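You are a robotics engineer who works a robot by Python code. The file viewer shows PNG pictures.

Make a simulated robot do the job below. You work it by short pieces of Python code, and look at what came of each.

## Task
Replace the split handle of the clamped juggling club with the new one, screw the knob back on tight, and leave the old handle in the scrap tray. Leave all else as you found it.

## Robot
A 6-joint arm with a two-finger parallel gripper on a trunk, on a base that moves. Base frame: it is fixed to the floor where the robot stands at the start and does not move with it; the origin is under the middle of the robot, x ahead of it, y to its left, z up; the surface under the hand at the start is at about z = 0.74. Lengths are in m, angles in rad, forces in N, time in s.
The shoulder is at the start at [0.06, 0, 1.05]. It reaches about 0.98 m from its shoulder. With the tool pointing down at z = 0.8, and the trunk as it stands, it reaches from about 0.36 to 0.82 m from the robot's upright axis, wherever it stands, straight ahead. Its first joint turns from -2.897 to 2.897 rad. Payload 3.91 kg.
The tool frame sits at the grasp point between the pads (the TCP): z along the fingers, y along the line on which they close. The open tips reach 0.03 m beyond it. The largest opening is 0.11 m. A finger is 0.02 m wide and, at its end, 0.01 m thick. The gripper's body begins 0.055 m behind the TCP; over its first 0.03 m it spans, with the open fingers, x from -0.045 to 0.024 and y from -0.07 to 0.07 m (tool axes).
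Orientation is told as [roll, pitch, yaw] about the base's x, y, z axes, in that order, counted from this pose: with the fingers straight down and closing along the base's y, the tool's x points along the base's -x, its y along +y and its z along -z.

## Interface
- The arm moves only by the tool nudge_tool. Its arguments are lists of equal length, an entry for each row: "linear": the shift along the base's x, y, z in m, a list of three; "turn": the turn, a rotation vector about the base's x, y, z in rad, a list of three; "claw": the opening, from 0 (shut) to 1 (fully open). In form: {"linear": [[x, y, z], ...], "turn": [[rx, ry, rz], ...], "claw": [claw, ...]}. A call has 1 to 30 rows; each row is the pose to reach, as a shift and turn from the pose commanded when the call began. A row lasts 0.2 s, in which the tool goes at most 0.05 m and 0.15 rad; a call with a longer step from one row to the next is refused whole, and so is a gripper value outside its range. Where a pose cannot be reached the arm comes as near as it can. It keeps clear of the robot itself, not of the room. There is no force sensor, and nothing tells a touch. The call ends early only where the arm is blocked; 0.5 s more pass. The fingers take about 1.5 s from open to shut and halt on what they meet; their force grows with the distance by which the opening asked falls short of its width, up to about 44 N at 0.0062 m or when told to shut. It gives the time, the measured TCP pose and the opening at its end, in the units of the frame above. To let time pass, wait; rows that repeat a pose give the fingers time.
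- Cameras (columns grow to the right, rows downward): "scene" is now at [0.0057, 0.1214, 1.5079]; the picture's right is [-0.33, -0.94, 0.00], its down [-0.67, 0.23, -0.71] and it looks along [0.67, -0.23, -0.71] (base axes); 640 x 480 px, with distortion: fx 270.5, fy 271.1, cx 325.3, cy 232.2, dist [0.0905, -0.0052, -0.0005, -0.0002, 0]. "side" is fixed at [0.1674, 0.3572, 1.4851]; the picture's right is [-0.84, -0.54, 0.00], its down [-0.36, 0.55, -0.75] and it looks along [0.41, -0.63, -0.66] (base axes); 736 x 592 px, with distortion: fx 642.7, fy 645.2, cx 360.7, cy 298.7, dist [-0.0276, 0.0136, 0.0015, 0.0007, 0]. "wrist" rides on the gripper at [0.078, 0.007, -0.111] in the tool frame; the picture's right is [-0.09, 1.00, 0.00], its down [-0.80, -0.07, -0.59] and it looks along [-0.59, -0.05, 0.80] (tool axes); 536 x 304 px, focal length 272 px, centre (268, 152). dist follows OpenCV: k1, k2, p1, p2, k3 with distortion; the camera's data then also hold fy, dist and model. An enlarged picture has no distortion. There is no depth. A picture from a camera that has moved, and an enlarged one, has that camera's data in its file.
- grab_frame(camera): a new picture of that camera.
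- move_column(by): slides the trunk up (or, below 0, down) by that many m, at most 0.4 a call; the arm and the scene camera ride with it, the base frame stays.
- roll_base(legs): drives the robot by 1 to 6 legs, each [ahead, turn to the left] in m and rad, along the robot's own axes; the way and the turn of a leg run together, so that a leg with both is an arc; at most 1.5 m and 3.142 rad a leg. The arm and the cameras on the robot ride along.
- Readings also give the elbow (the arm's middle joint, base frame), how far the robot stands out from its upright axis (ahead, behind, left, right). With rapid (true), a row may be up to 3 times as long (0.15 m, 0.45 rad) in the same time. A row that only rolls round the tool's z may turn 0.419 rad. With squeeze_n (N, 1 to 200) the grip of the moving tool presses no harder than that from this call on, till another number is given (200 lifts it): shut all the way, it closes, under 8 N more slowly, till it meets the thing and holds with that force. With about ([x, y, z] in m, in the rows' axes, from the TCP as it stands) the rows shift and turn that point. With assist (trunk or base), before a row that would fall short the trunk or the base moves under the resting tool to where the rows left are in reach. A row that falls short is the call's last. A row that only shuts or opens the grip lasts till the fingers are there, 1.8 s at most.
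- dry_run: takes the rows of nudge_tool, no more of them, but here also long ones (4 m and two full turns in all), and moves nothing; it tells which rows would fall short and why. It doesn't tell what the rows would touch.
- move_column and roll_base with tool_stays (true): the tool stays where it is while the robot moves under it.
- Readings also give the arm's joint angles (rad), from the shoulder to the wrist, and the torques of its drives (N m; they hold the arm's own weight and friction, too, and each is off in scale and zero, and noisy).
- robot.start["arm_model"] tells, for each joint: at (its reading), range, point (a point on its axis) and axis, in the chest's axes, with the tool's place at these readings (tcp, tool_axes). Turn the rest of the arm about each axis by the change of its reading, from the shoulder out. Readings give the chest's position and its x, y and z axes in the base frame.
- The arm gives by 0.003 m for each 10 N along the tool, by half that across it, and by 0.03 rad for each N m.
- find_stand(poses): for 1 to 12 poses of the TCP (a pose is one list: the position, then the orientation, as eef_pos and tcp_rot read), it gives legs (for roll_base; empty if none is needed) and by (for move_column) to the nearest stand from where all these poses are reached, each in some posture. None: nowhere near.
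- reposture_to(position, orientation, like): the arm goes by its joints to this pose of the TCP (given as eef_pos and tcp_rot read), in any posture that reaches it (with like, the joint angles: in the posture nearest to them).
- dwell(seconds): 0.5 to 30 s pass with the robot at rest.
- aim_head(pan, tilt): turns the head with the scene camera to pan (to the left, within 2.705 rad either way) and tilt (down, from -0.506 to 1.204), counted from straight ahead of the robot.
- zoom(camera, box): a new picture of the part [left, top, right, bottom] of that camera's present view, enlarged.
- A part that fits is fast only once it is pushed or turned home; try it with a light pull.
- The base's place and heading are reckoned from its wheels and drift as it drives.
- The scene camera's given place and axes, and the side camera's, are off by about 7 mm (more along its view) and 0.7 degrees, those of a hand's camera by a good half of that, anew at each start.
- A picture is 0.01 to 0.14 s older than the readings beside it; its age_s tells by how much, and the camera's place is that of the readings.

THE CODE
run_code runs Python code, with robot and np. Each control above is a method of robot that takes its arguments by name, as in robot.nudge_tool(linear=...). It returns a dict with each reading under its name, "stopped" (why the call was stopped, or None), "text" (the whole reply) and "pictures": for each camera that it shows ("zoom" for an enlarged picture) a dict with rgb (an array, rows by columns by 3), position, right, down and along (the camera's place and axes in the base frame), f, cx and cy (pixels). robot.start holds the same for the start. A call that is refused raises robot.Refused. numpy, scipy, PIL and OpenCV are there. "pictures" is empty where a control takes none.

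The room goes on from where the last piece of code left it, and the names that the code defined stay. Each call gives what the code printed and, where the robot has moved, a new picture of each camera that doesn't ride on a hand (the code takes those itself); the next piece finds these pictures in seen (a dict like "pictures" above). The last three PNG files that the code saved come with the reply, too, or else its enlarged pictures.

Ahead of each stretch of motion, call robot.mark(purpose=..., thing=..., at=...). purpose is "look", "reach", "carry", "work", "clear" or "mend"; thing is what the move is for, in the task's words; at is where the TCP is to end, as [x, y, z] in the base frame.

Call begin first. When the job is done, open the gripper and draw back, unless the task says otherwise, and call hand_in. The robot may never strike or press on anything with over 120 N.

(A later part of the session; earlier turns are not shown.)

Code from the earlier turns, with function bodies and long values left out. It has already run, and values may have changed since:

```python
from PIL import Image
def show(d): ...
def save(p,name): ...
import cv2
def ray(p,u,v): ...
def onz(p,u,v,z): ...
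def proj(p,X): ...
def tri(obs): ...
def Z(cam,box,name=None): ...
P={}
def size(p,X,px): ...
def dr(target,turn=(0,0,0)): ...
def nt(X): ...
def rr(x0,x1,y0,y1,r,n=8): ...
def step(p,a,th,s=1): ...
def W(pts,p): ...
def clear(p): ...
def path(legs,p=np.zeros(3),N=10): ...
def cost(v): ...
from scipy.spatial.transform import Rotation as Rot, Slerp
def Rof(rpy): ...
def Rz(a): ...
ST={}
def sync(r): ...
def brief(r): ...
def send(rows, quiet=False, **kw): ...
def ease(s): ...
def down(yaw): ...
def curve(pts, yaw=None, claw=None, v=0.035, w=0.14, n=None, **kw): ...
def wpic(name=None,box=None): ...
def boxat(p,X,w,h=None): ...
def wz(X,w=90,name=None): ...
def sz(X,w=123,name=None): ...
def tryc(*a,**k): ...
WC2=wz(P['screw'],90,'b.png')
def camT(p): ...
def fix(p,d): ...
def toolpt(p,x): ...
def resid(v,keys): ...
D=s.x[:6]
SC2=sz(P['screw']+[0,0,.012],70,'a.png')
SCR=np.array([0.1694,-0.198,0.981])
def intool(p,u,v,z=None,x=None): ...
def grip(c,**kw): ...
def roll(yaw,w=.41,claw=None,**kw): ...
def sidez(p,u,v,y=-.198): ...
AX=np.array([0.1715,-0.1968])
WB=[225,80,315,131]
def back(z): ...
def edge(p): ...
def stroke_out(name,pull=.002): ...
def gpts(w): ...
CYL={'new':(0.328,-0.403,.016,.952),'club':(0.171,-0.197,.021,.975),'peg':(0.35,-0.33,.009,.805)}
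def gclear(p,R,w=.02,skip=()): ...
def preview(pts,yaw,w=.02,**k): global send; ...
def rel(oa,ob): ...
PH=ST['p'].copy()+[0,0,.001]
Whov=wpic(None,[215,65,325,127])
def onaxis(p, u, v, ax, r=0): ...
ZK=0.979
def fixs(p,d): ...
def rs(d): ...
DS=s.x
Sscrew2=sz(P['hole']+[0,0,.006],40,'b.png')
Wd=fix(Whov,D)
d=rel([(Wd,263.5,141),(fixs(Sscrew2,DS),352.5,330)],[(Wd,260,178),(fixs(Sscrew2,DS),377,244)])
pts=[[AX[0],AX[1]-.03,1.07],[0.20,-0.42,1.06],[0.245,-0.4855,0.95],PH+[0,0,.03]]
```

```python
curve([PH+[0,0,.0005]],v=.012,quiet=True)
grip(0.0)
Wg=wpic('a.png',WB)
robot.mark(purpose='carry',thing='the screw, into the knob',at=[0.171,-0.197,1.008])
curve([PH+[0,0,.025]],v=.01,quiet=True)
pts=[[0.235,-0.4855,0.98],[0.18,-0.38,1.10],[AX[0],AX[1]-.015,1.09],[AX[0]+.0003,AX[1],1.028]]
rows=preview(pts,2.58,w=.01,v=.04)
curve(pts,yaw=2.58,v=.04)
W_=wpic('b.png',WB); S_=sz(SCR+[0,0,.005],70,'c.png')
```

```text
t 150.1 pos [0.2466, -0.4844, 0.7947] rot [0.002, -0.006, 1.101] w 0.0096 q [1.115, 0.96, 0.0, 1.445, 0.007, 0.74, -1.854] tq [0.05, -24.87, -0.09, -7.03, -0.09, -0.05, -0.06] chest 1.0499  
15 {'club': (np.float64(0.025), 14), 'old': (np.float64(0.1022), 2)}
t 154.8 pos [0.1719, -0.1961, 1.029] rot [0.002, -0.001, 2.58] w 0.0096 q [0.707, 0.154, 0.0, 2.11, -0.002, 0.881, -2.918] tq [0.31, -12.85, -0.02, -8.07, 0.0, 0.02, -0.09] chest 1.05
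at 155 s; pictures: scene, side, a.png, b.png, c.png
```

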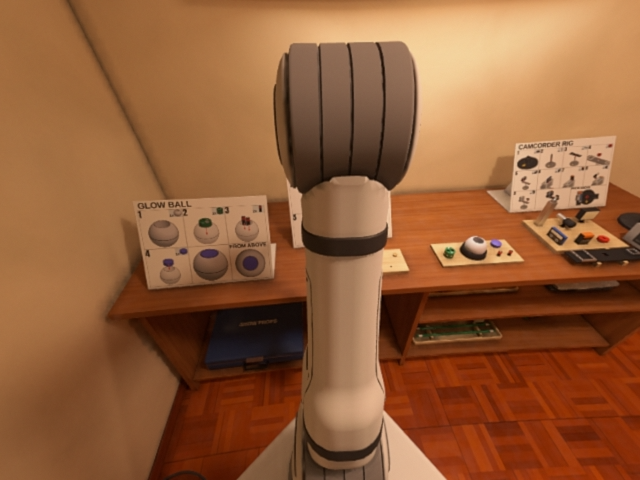

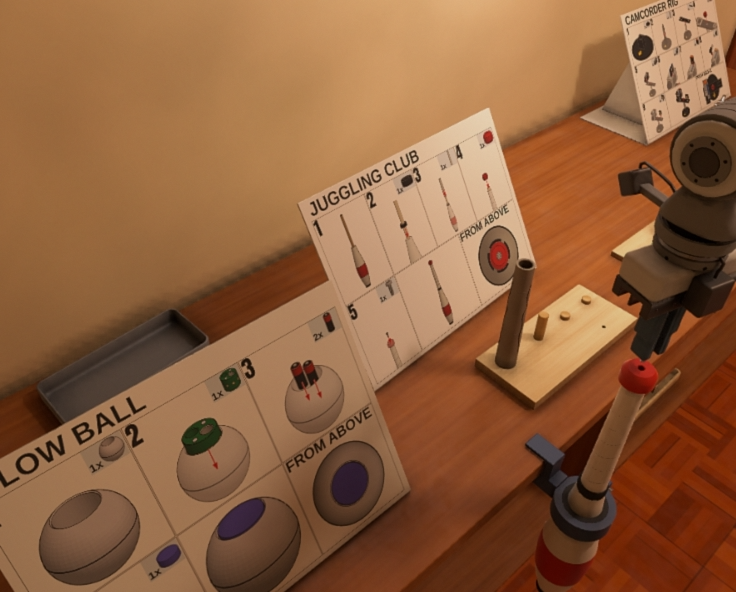

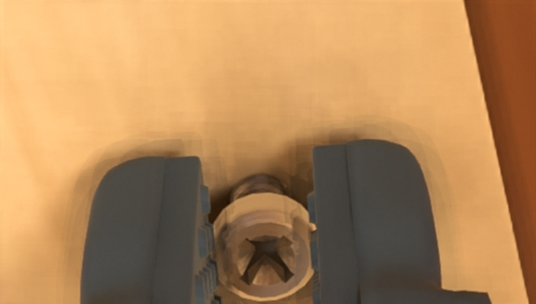

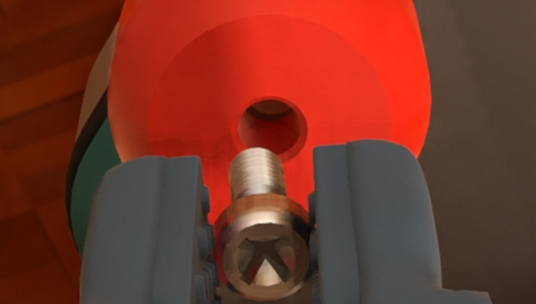

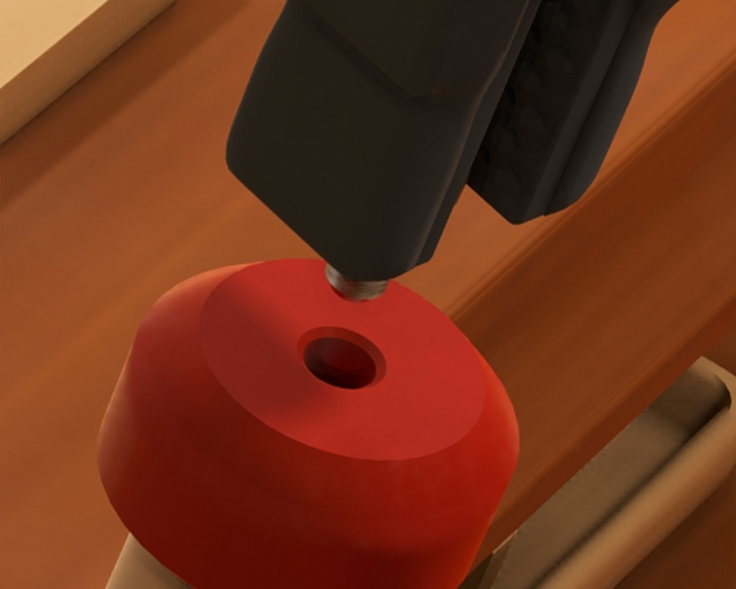

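```python
Wd=fix(W_,D);Sf=fixs(S_,DS)
d=rel([(Wd,255.5,171),(Sf,357,278)],[(Wd,272.5,130),(Sf,342,357)])
a=intool(W_,255.5,171,z=.044);b=intool(W_,272.5,130,z=.055);print(a,b,W_['tR']@(b-a))
dd=(d[:2]+(W_['tR']@(b-a))[:2])/2
curve([ST['p']+[dd[0],dd[1],-.008]],v=.005)
W_=wpic('a.png',WB); S_=sz(SCR+[0,0,.005],70,'b.png')
print(ST['p'])
```

```text
A [ 0.1729 -0.1961  0.9844] [0.0003 0.0003] B [ 0.1711 -0.197   0.9727] [0.0005 0.0005] B-A [-0.0017 -0.0009 -0.0117]
[-0.0009 -0.0013  0.044 ] [-0.0017  0.0006  0.055 ] [-0.0017 -0.0011 -0.011 ]
t 155.7 pos [0.169, -0.1973, 1.0202] rot [0.001, -0.002, 2.578] w 0.0096 q [0.712, 0.159, 0.0, 2.126, -0.002, 0.859, -2.922] tq [0.1, -12.61, 0.01, -7.9, -0.07, -0.06, -0.04] chest 1.0499  
[ 0.1701 -0.1978  1.02  ]
at 156 s; pictures: scene, side, a.png, b.png
```

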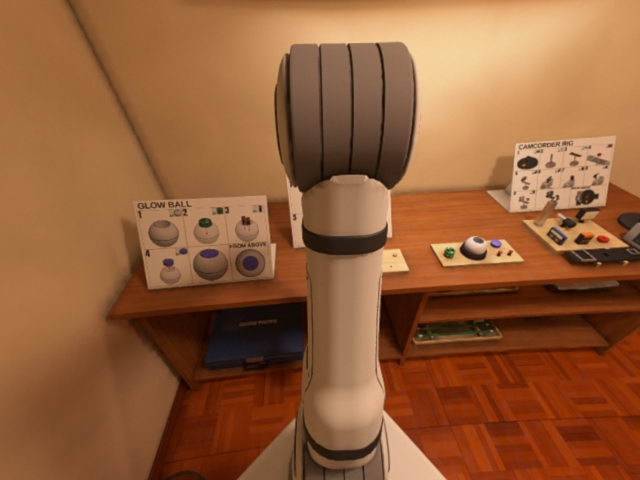

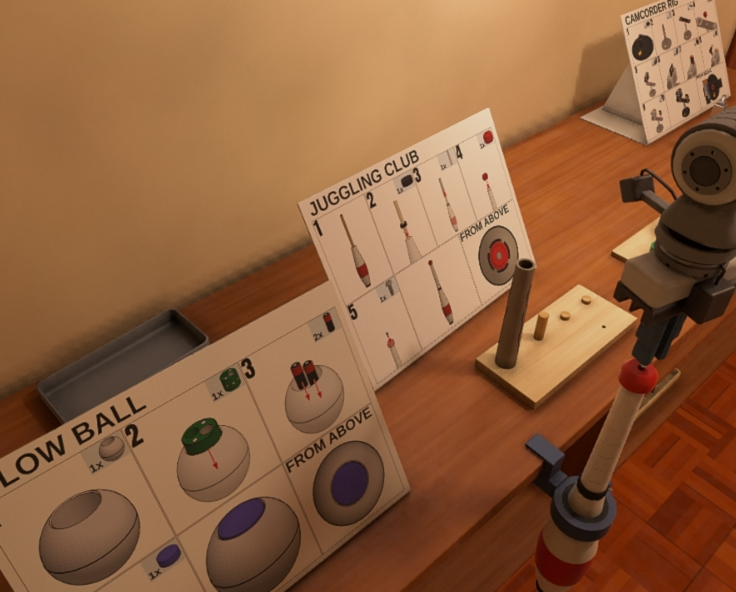

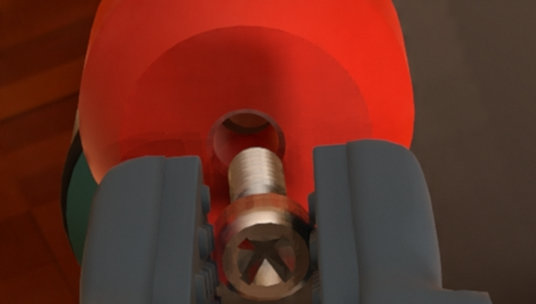

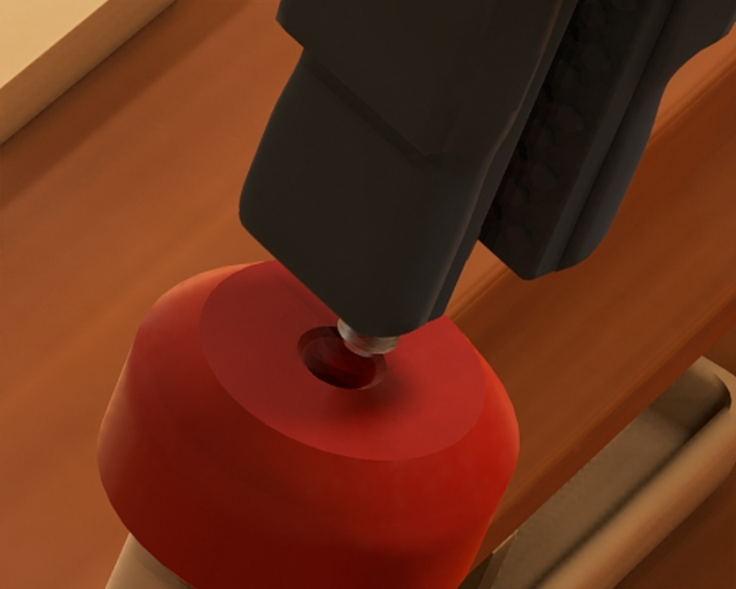

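```python
Wd=fix(W_,D);Sf=fixs(S_,DS)
d=rel([(Wd,255.5,171),(Sf,369.5,333)],[(Wd,248.5,143),(Sf,342,357)])
curve([ST['p']+[d[0],d[1],-.0015]],n=2)
W_=wpic('a.png',WB); S_=sz(SCR+[0,0,.005],70,'b.png')
print(ST['p'])
```

```text
A [ 0.1699 -0.1971  0.9769] [0.0001 0.0001] B [ 0.1713 -0.1971  0.9724] [0.0002 0.0002] B-A [ 0.0014  0.     -0.0045]
t 156.4 pos [0.1712, -0.196, 1.0182] rot [0.001, -0.002, 2.578] w 0.0096 q [0.71, 0.166, 0.0, 2.122, -0.003, 0.855, -2.918] tq [-0.16, -12.52, 0.1, -7.88, -0.11, -0.06, -0.04] chest 1.0499  
[ 0.1715 -0.1978  1.0185]
at 156 s; pictures: scene, side, a.png, b.png
```

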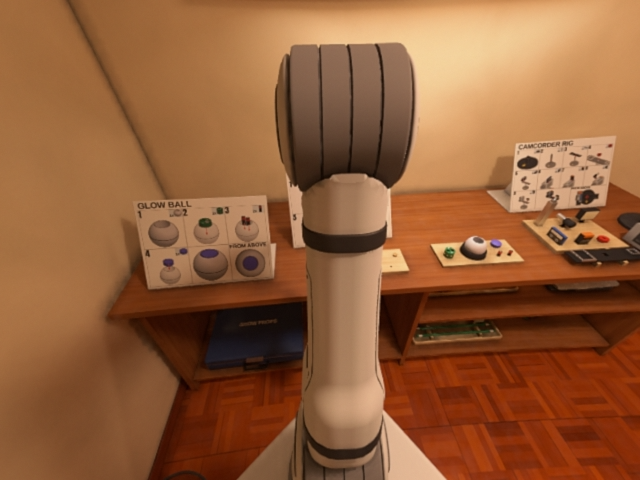

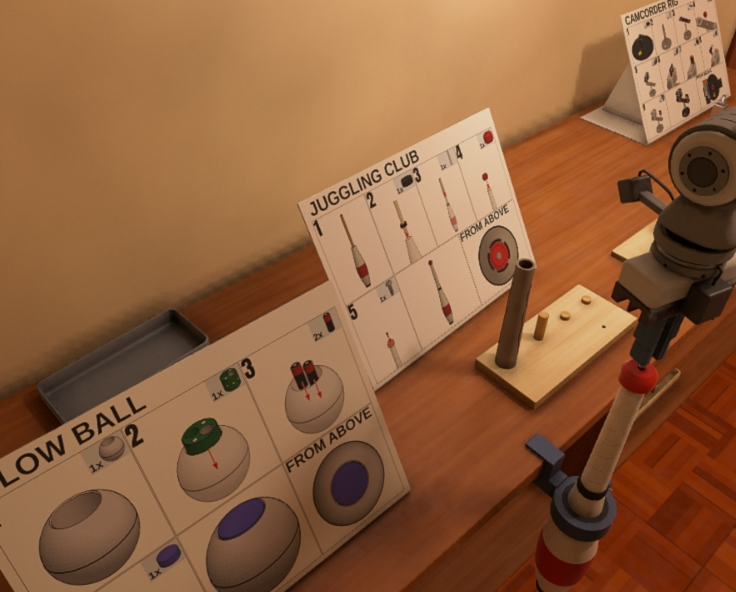

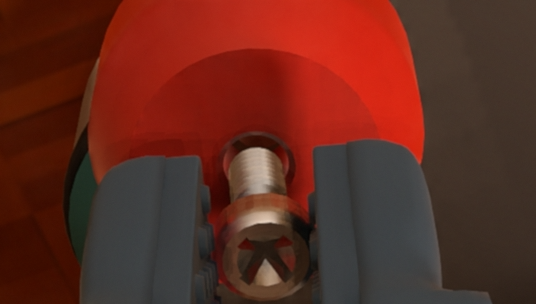

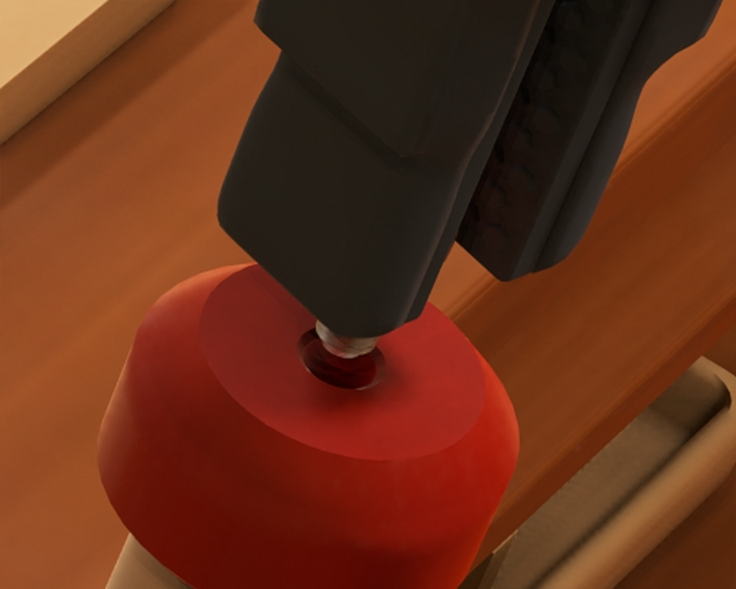

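```python
robot.mark(purpose='work',thing='the screw (screw the knob on)',at=[0.171,-0.197,1.003])
curve([[0.1712,-0.1978,1.012],[0.1713,-0.1973,1.0055]],v=.004)
W_=wpic('a.png',WB); S_=sz(SCR+[0,0,.005],70,'b.png'); print(edge(W_))
```

```text
t 157.6 pos [0.171, -0.1965, 1.0054] rot [0.003, -0.002, 2.578] w 0.0097 q [0.709, 0.185, 0.0, 2.138, -0.003, 0.822, -2.916] tq [-0.27, -11.84, -0.06, -7.66, -0.11, -0.04, -0.05] chest 1.05  
90.05476923076922
at 158 s; pictures: scene, side, a.png, b.png
```

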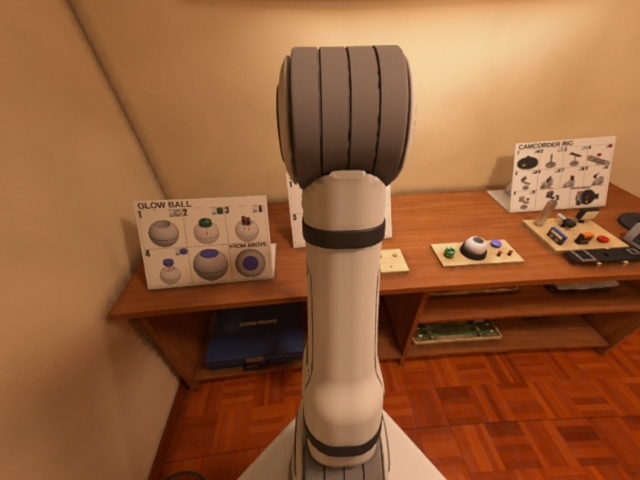

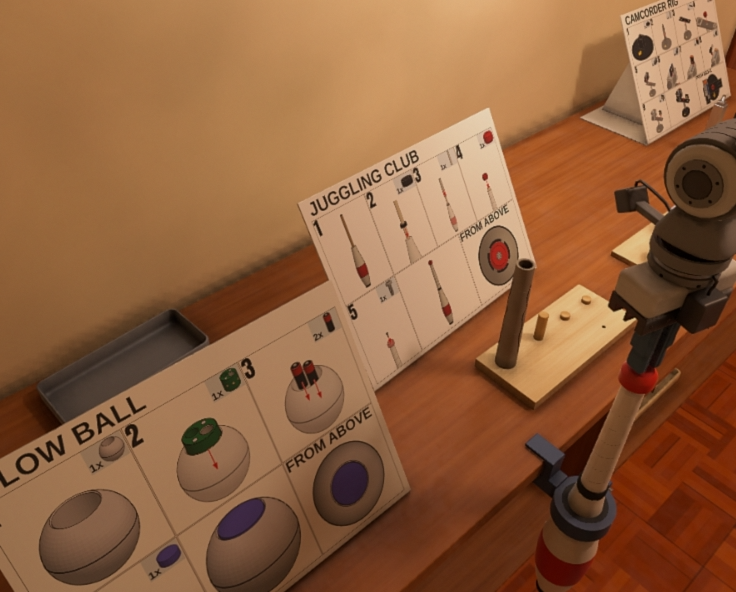

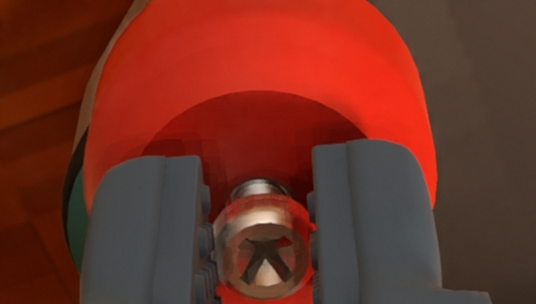

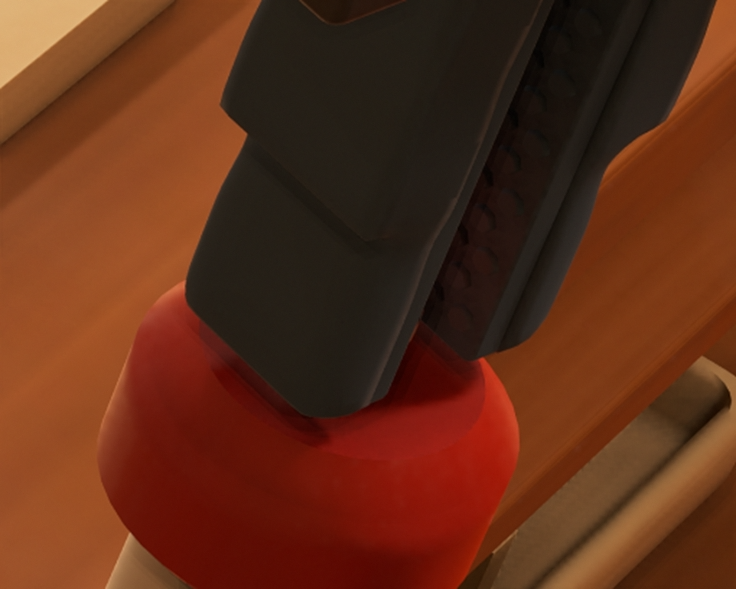

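```python
curve([[0.1714,-0.1970,1.0045]],n=1,quiet=True)
brief(roll(-3.28,w=.3))
Wa=wpic('a.png',WB)
curve([[AX[0],AX[1],1.0078]],n=1)
Wb=wpic('b.png',WB)
print(edge(Wa),edge(Wb))
```

```text
t 162.6 pos [0.1705, -0.1957, 1.004] rot [0.004, -0.002, 2.999] w 0.0096 q [0.709, 0.185, 0.0, 2.14, -0.005, 0.819, 2.944] tq [-0.03, -12.96, 0.06, -7.3, -0.06, -0.24, -0.05] chest 1.0499  
t 163.0 pos [0.1705, -0.1957, 1.004] rot [0.003, -0.003, 3.003] w 0.0096 q [0.709, 0.183, 0.0, 2.142, -0.005, 0.819, 2.943] tq [-0.16, -16.0, 0.09, -9.82, -0.1, -0.21, -0.13] chest 1.0501  
94.79526181181855 94.7632336018412
at 163 s; pictures: scene, side, a.png, b.png
```

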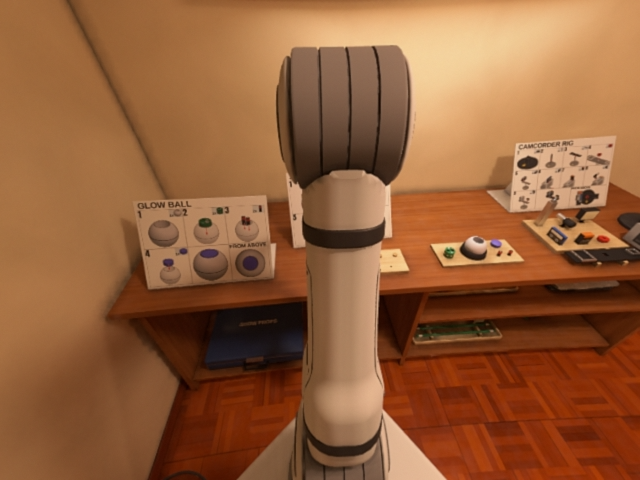

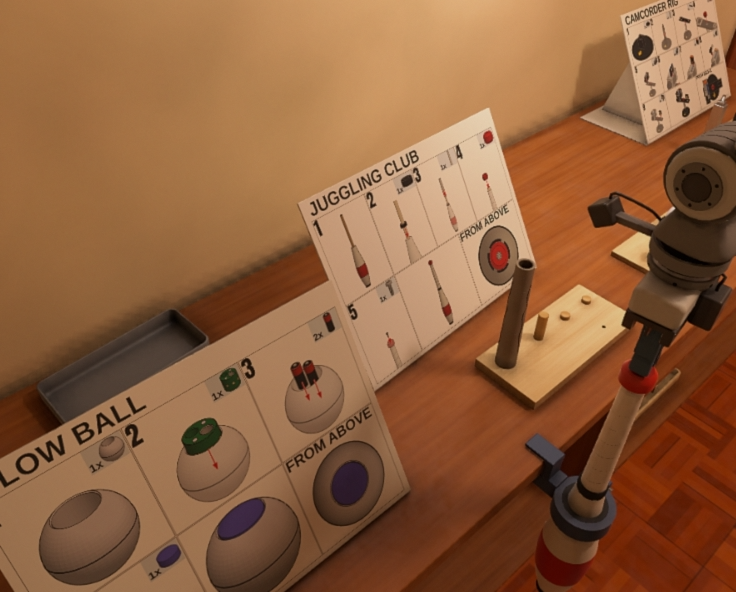

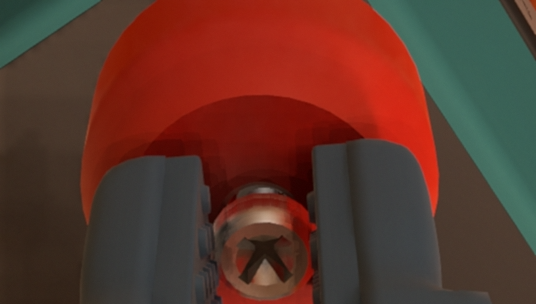

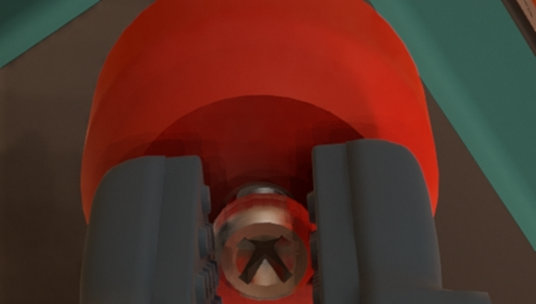

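```python
def rewind(z):
    send([(np.r_[AX,z],ST['R'],.15)]*2,quiet=True)
    roll(2.58)
for k,z in enumerate([1.0045,1.0041,1.0037]):
    rewind(z);grip(0.0,quiet=True)
    a=wpic(None,WB)
    r=roll(-3.28);brief(r)
    b=wpic(None,WB)
    Image.fromarray(np.hstack([a['rgb'],b['rgb']])).save('abc'[k]+'.png');print(edge(a),edge(b))
    if r['stopped'] or abs(r['joint torques'][6]+.05)>.14: break
```

```text
t 171.6 pos [0.1703, -0.1968, 1.0031] rot [-0.003, -0.003, 3.005] w 0.0092 q [0.712, 0.187, 0.0, 2.142, 0.003, 0.817, 2.93] tq [-0.01, -15.35, 0.08, -9.58, 0.05, -0.08, -0.1] chest 1.0506  
99.6979281598627 101.7627880831928
t 181.3 pos [0.1704, -0.197, 1.0034] rot [0.002, -0.001, 3.007] w 0.0093 q [0.71, 0.185, 0.0, 2.145, -0.002, 0.812, 2.937] tq [-0.14, -15.49, 0.05, -9.42, -0.06, -0.11, -0.07] chest 1.0506  
95.20298047276465 97.8809926677947
t 190.1 pos [0.1702, -0.1973, 1.0031] rot [-0.002, -0.003, 3.008] w 0.0096 q [0.71, 0.188, 0.0, 2.142, 0.0, 0.815, 2.934] tq [-0.11, -13.71, 0.04, -8.88, -0.09, -0.1, 0.01] chest 1.0506  
99.30217889908256 101.90461956521739
at 190 s; pictures: scene, side, a.png, b.png, c.png
```

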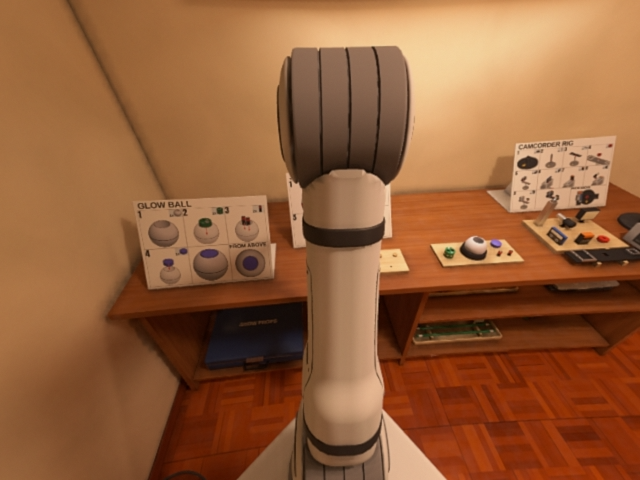

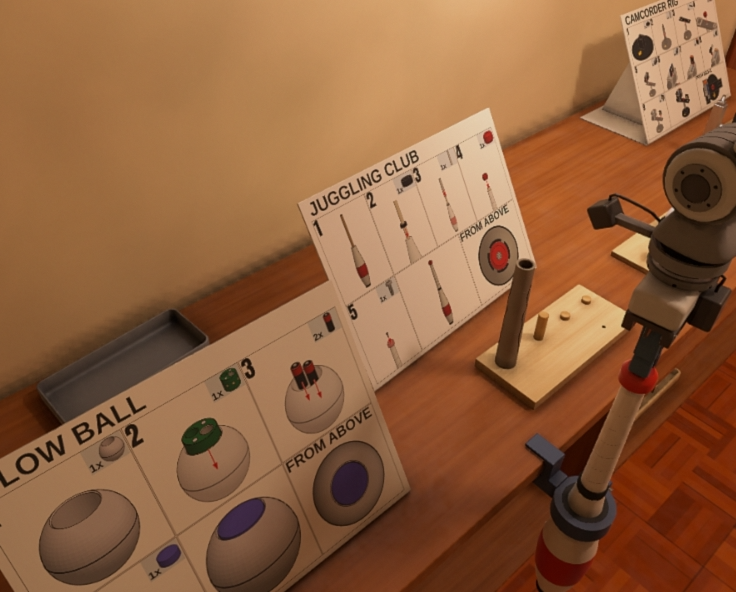

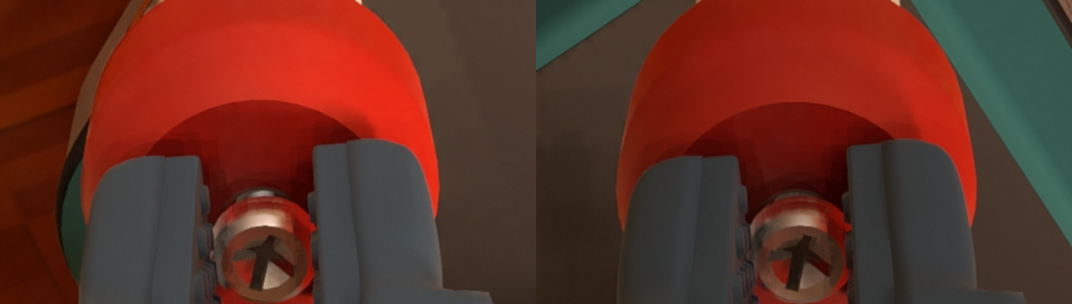

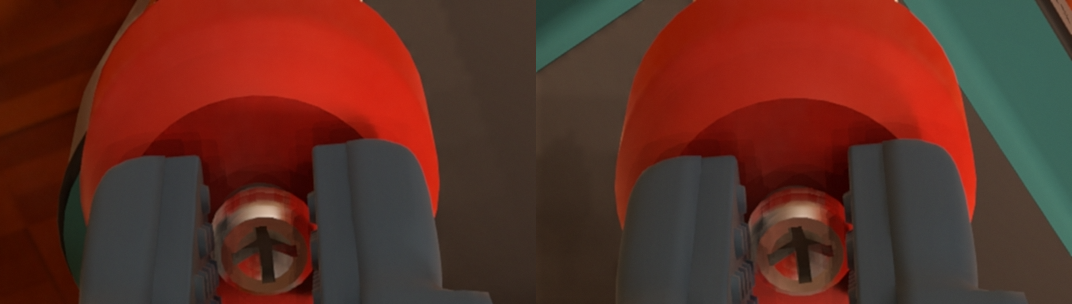

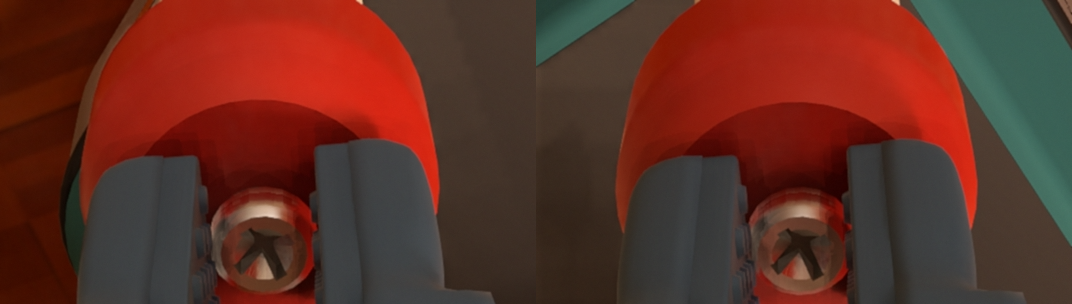

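```python
def rewind(z,y=2.6):
    send([(np.r_[AX,z],ST['R'],.15)]*2,quiet=True)
    roll(y)
rewind(1.0034);grip(0.0,quiet=True)
a=wpic(None,WB);r=roll(-3.30);brief(r);b=wpic(None,WB)
Image.fromarray(np.hstack([a['rgb'],b['rgb']])).save('a.png');print(edge(a),edge(b))
if not r['stopped'] and abs(r['joint torques'][6]+.05)<.14:
    rewind(1.0032);grip(0.0,quiet=True)
    ims=[wpic(None,WB)['rgb']]
    for y in (-1.57,-2.6,-3.30):
        r=roll(y,w=.41 if y>-2 else .2);brief(r);ims.append(wpic(None,WB)['rgb'])
        if y==-1.57: S_=sz(SCR+[0,0,.005],70,'c.png')
        if r['stopped'] or abs(r['joint torques'][6]+.05)>.16: break
    Image.fromarray(np.hstack([i[:,130:400] for i in ims])).save('b.png')
```

```text
t 198.7 pos [0.1706, -0.1971, 1.0046] rot [-0.001, -0.007, 2.984] w 0.0089 q [0.71, 0.188, 0.0, 2.142, 0.0, 0.815, 2.955] tq [0.4, -14.34, -0.05, -8.31, -0.04, -0.39, -0.04] chest 1.0506  
102.7186454289921 102.06376532158104
t 206.1 pos [0.1701, -0.1963, 1.0036] rot [-0.005, -0.002, -1.561] w 0.0093 q [0.707, 0.188, 0.0, 2.142, -0.003, 0.815, 1.225] tq [0.48, -12.43, -0.02, -7.55, 0.07, -0.2, 0.02] chest 1.0507  
t 207.6 pos [0.1706, -0.1964, 1.0035] rot [-0.001, -0.002, -2.593] w 0.0087 q [0.709, 0.188, 0.0, 2.142, 0.0, 0.813, 2.255] tq [1.59, -13.01, 0.14, -7.21, -0.51, -0.2, 0.04] chest 1.0507  
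t 208.8 pos [0.1702, -0.1968, 1.0034] rot [-0.002, 0.001, 2.984] w 0.0093 q [0.71, 0.188, 0.0, 2.143, 0.003, 0.81, 2.953] tq [-0.21, -12.25, 0.11, -7.65, -0.02, -0.03, 0.05] chest 1.0506
at 209 s; pictures: scene, side, a.png, c.png, b.png
```

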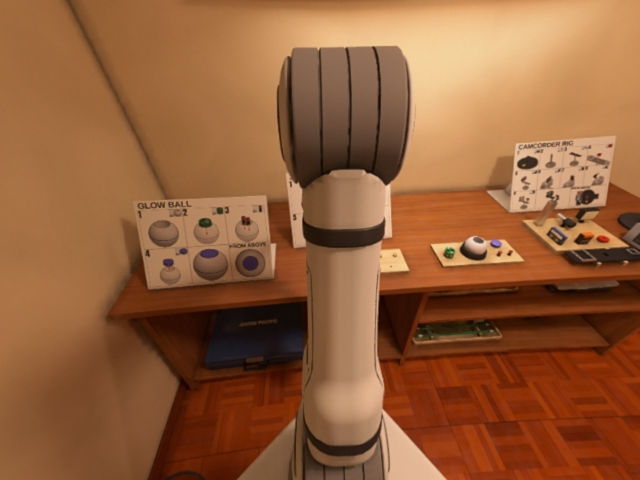

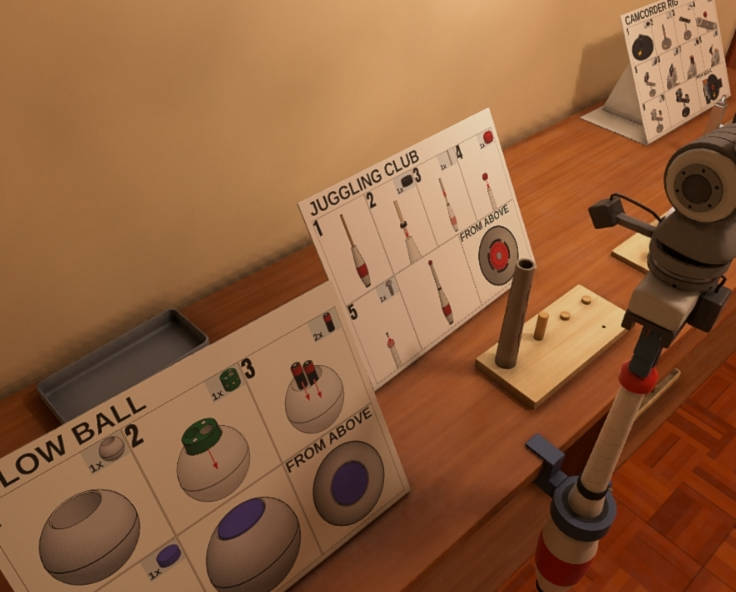

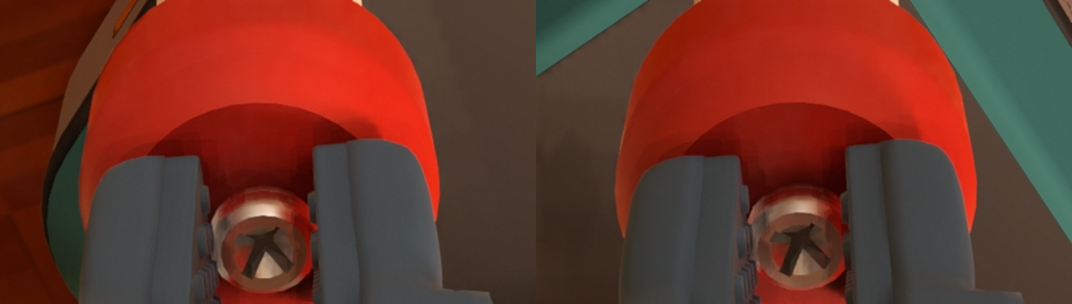

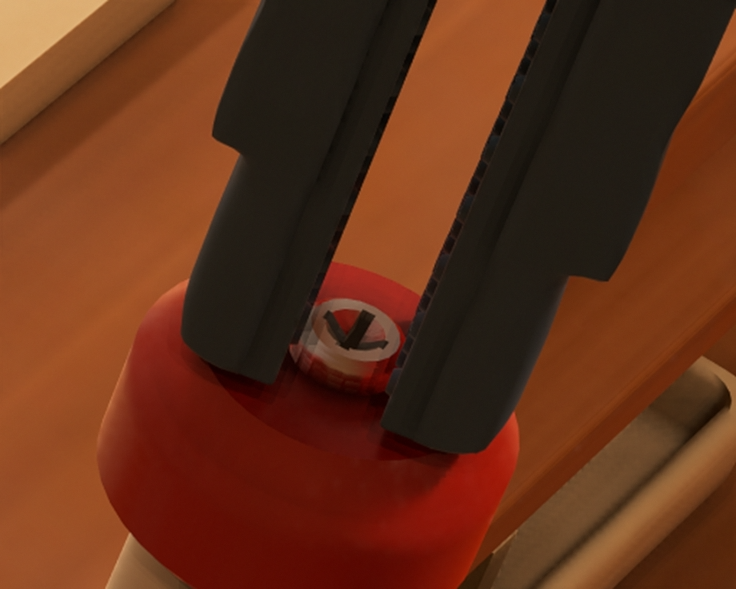

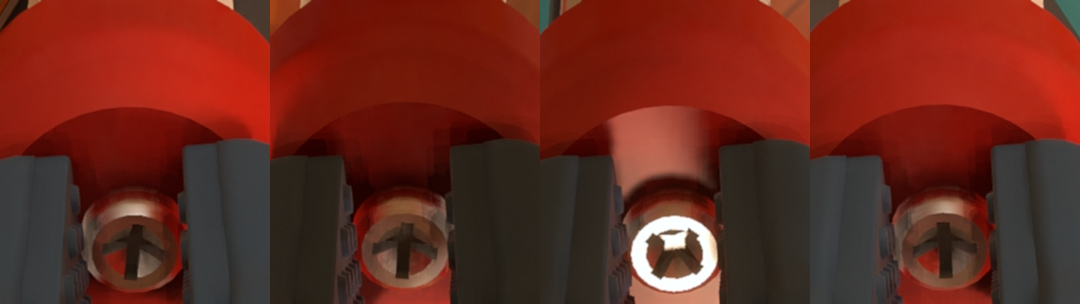

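```python
def headview(p,z=0.977,c=None):
    q=fix(p,D);n=240;s=.014
    g=np.linspace(-s/2,s/2,n);c=c if c is not None else onz(q,*p['hc'],z)
    X=np.stack([c[0]+g[None,:]+0*g[:,None],c[1]-g[:,None]+0*g[None,:],np.full((n,n),z)],-1)-q['position']
    u=q['cx']+q['f']*(X@q['right'])/(X@q['along']);v=q['cy']+q['f']*(X@q['down'])/(X@q['along'])
    return cv2.remap(p['rgb'],u.astype('f4'),v.astype('f4'),cv2.INTER_CUBIC)
WB2=[225,90,315,141]
h0=wpic(None,WB2)
rewind(1.0026,-1.57)
St1=sz(P['screw']+[0,0,.012],70,'b.png')
grip(0.0)
h1=wpic(None,WB2)
r=roll(-2.2,w=.1);brief(r);h2=wpic(None,WB2)
r=roll(-2.75,w=.1);brief(r);h3=wpic(None,WB2)
for h in(h0,h1,h2,h3): h['hc']=(264,193)
WC2['hc']=(270,131.5)
Image.fromarray(np.hstack([headview(h) for h in (WC2,h0,h1,h2,h3)])).save('a.png')
```

```text
t 211.7 pos [0.1711, -0.1954, 1.0019] rot [0.0, -0.001, -1.573] w 0.009 q [0.709, 0.187, 0.0, 2.145, -0.002, 0.808, 1.23] tq [0.02, -13.08, 0.04, -7.3, -0.13, -0.27, 0.04] chest 1.0507  
t 213.5 pos [0.1715, -0.1952, 1.002] rot [-0.002, -0.003, -2.2] w 0.0087 q [0.709, 0.188, 0.0, 2.143, -0.002, 0.812, 1.859] tq [0.08, -12.47, -0.02, -7.41, 0.05, -0.11, 0.02] chest 1.0506  
t 215.0 pos [0.171, -0.1973, 1.0025] rot [0.003, 0.001, -2.75] w 0.0087 q [0.709, 0.187, 0.0, 2.145, 0.0, 0.808, 2.407] tq [-0.14, -12.83, 0.02, -6.07, 0.06, 0.31, -0.03] chest 1.0507
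at 215 s; pictures: scene, side, b.png, a.png
```

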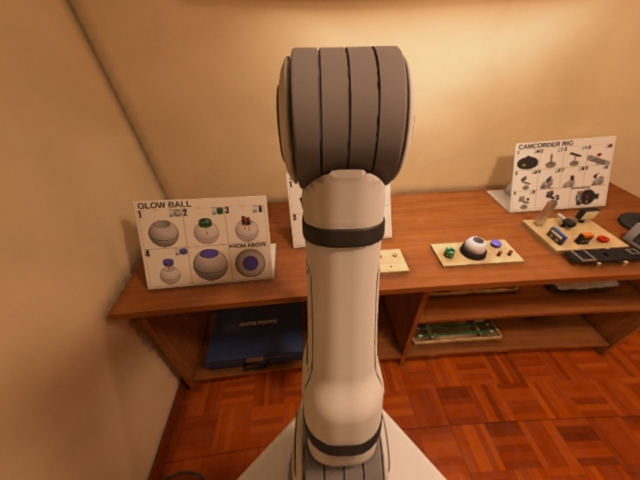

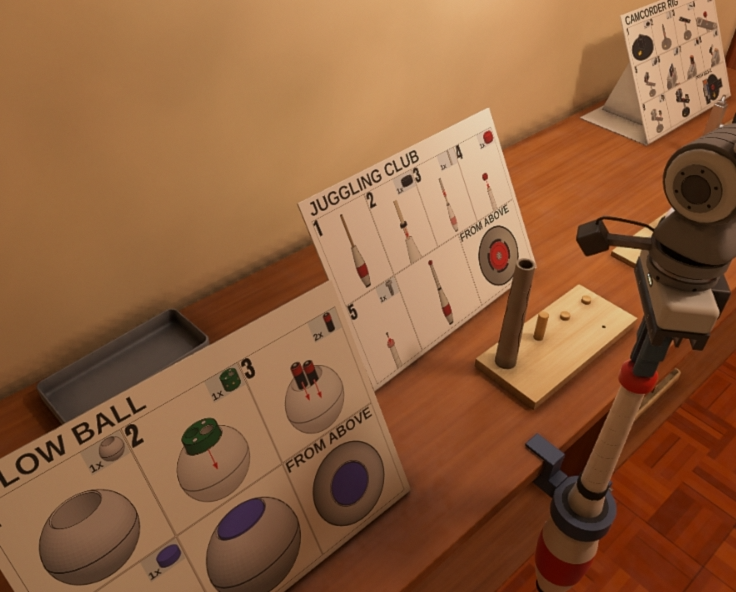

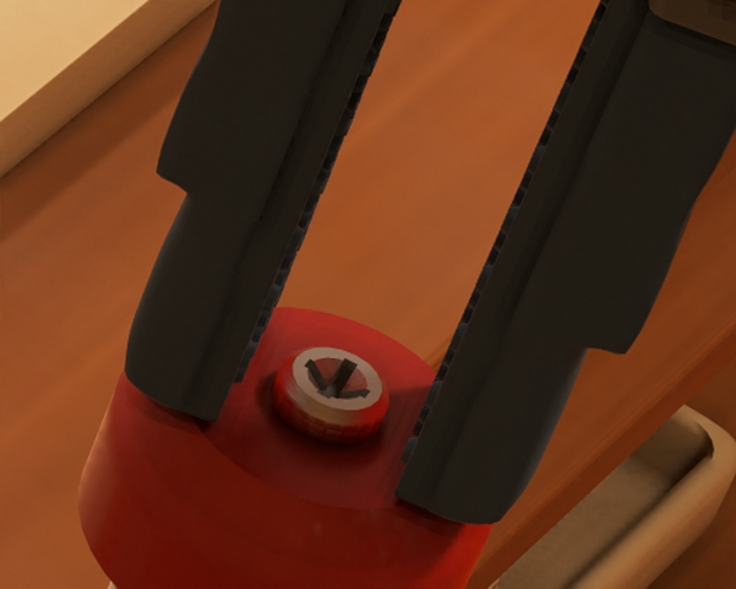

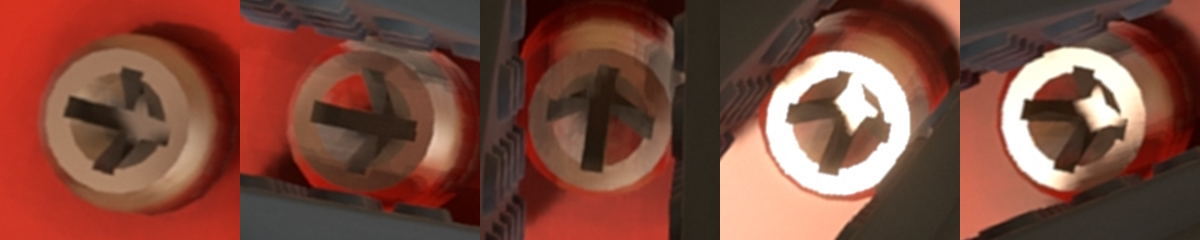

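```python
print({a:b for a,b in SC2.items() if a in('f','cx','cy')},{a:b for a,b in St1.items() if a in('f','cx','cy')})
def crop(p,c=(333,385),h=70,k=4): return cv2.resize(p['rgb'][c[1]-h:c[1]+h,c[0]-h:c[0]+h],None,fx=k,fy=k,interpolation=cv2.INTER_CUBIC)
Image.fromarray(np.hstack([crop(SC2),crop(St1)])).save('a.png')
def ring(p,c,ch=2):
    # fit an ellipse to the outer edge of the flat top ring
    g=cv2.GaussianBlur(p['rgb'][:,:,ch].astype('f4'),(0,0),1);pts=[]
    from scipy.ndimage import map_coordinates as mc
    A=Rot.from_euler('z',.38).as_matrix()[:2,:2]@np.diag([48,29.5])
    for a in np.linspace(0,2*np.pi,90,endpoint=False):
        dv=A@[np.cos(a),np.sin(a)];t=np.linspace(.87,1.15,57)
        val=mc(g,[c[1]+t*dv[1],c[0]+t*dv[0]],order=3);i=np.argmin(np.gradient(val));pts.append(np.array(c)+t[i]*dv)
    return np.array(pts,'f4')
for p in(SC2,St1):
    pts=ring(p,(335,378));print(cv2.fitEllipse(pts))
a=SC2['rgb'][345:415,283:388].astype('f4');b=St1['rgb'][345:415,283:388].astype('f4')
for ch in(1,2):
    wm=np.eye(2,3,dtype='f4')
    print(cv2.findTransformECC(a[:,:,ch].copy(),b[:,:,ch].copy(),wm,cv2.MOTION_TRANSLATION))
```

```text
{'f': 6681.9, 'cx': -2605.1, 'cy': -310.8} {'f': 6681.9, 'cx': -2605.1, 'cy': -310.8}
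((335.3723449707031, 377.8746337890625), (56.72320556640625, 100.12549591064453), 111.17932891845703)
((336.8322448730469, 378.16015625), (57.48508071899414, 92.84647369384766), 110.3077163696289)
(0.7490564321367325, array([[ 1.    ,  0.    , -0.2942],
       [ 0.    ,  1.    , -0.9486]], dtype=float32))
(0.800037442300187, array([[ 1.   ,  0.   , -0.489],
       [ 0.   ,  1.   , -0.73 ]], dtype=float32))
at 215 s; pictures: a.png
```

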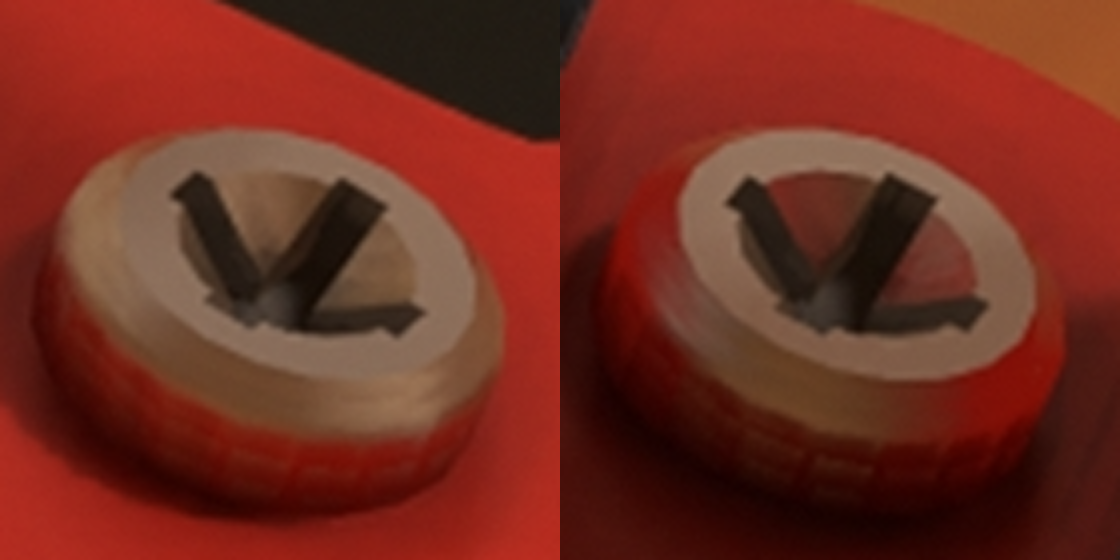

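```python
robot.mark(purpose='clear',thing='the screw and the knob',at=[0.171,-0.197,1.03])
send([(np.r_[AX,1.003],ST['R'],.2)]*2+[(np.r_[AX,1.012],ST['R'],.25),(np.r_[AX,1.03],ST['R'],.3)])
St2=sz(P['screw']+[0,0,.012],70)
Image.fromarray(np.hstack([crop(SC2),crop(St2)])).save('a.png')
Stray=Z('side',[20,290,240,450],'b.png')
Scard=Z('side',[270,190,420,310],'c.png')
```

```text
t 216.7 pos [0.1697, -0.1959, 1.031] rot [0.003, 0.003, -2.75] w 0.0332 q [0.709, 0.143, 0.0, 2.114, 0.0, 0.883, 2.409] tq [-0.15, -11.97, 0.0, -7.88, -0.07, -0.15, -0.06] chest 1.0506
at 217 s; pictures: scene, side, a.png, b.png, c.png
```

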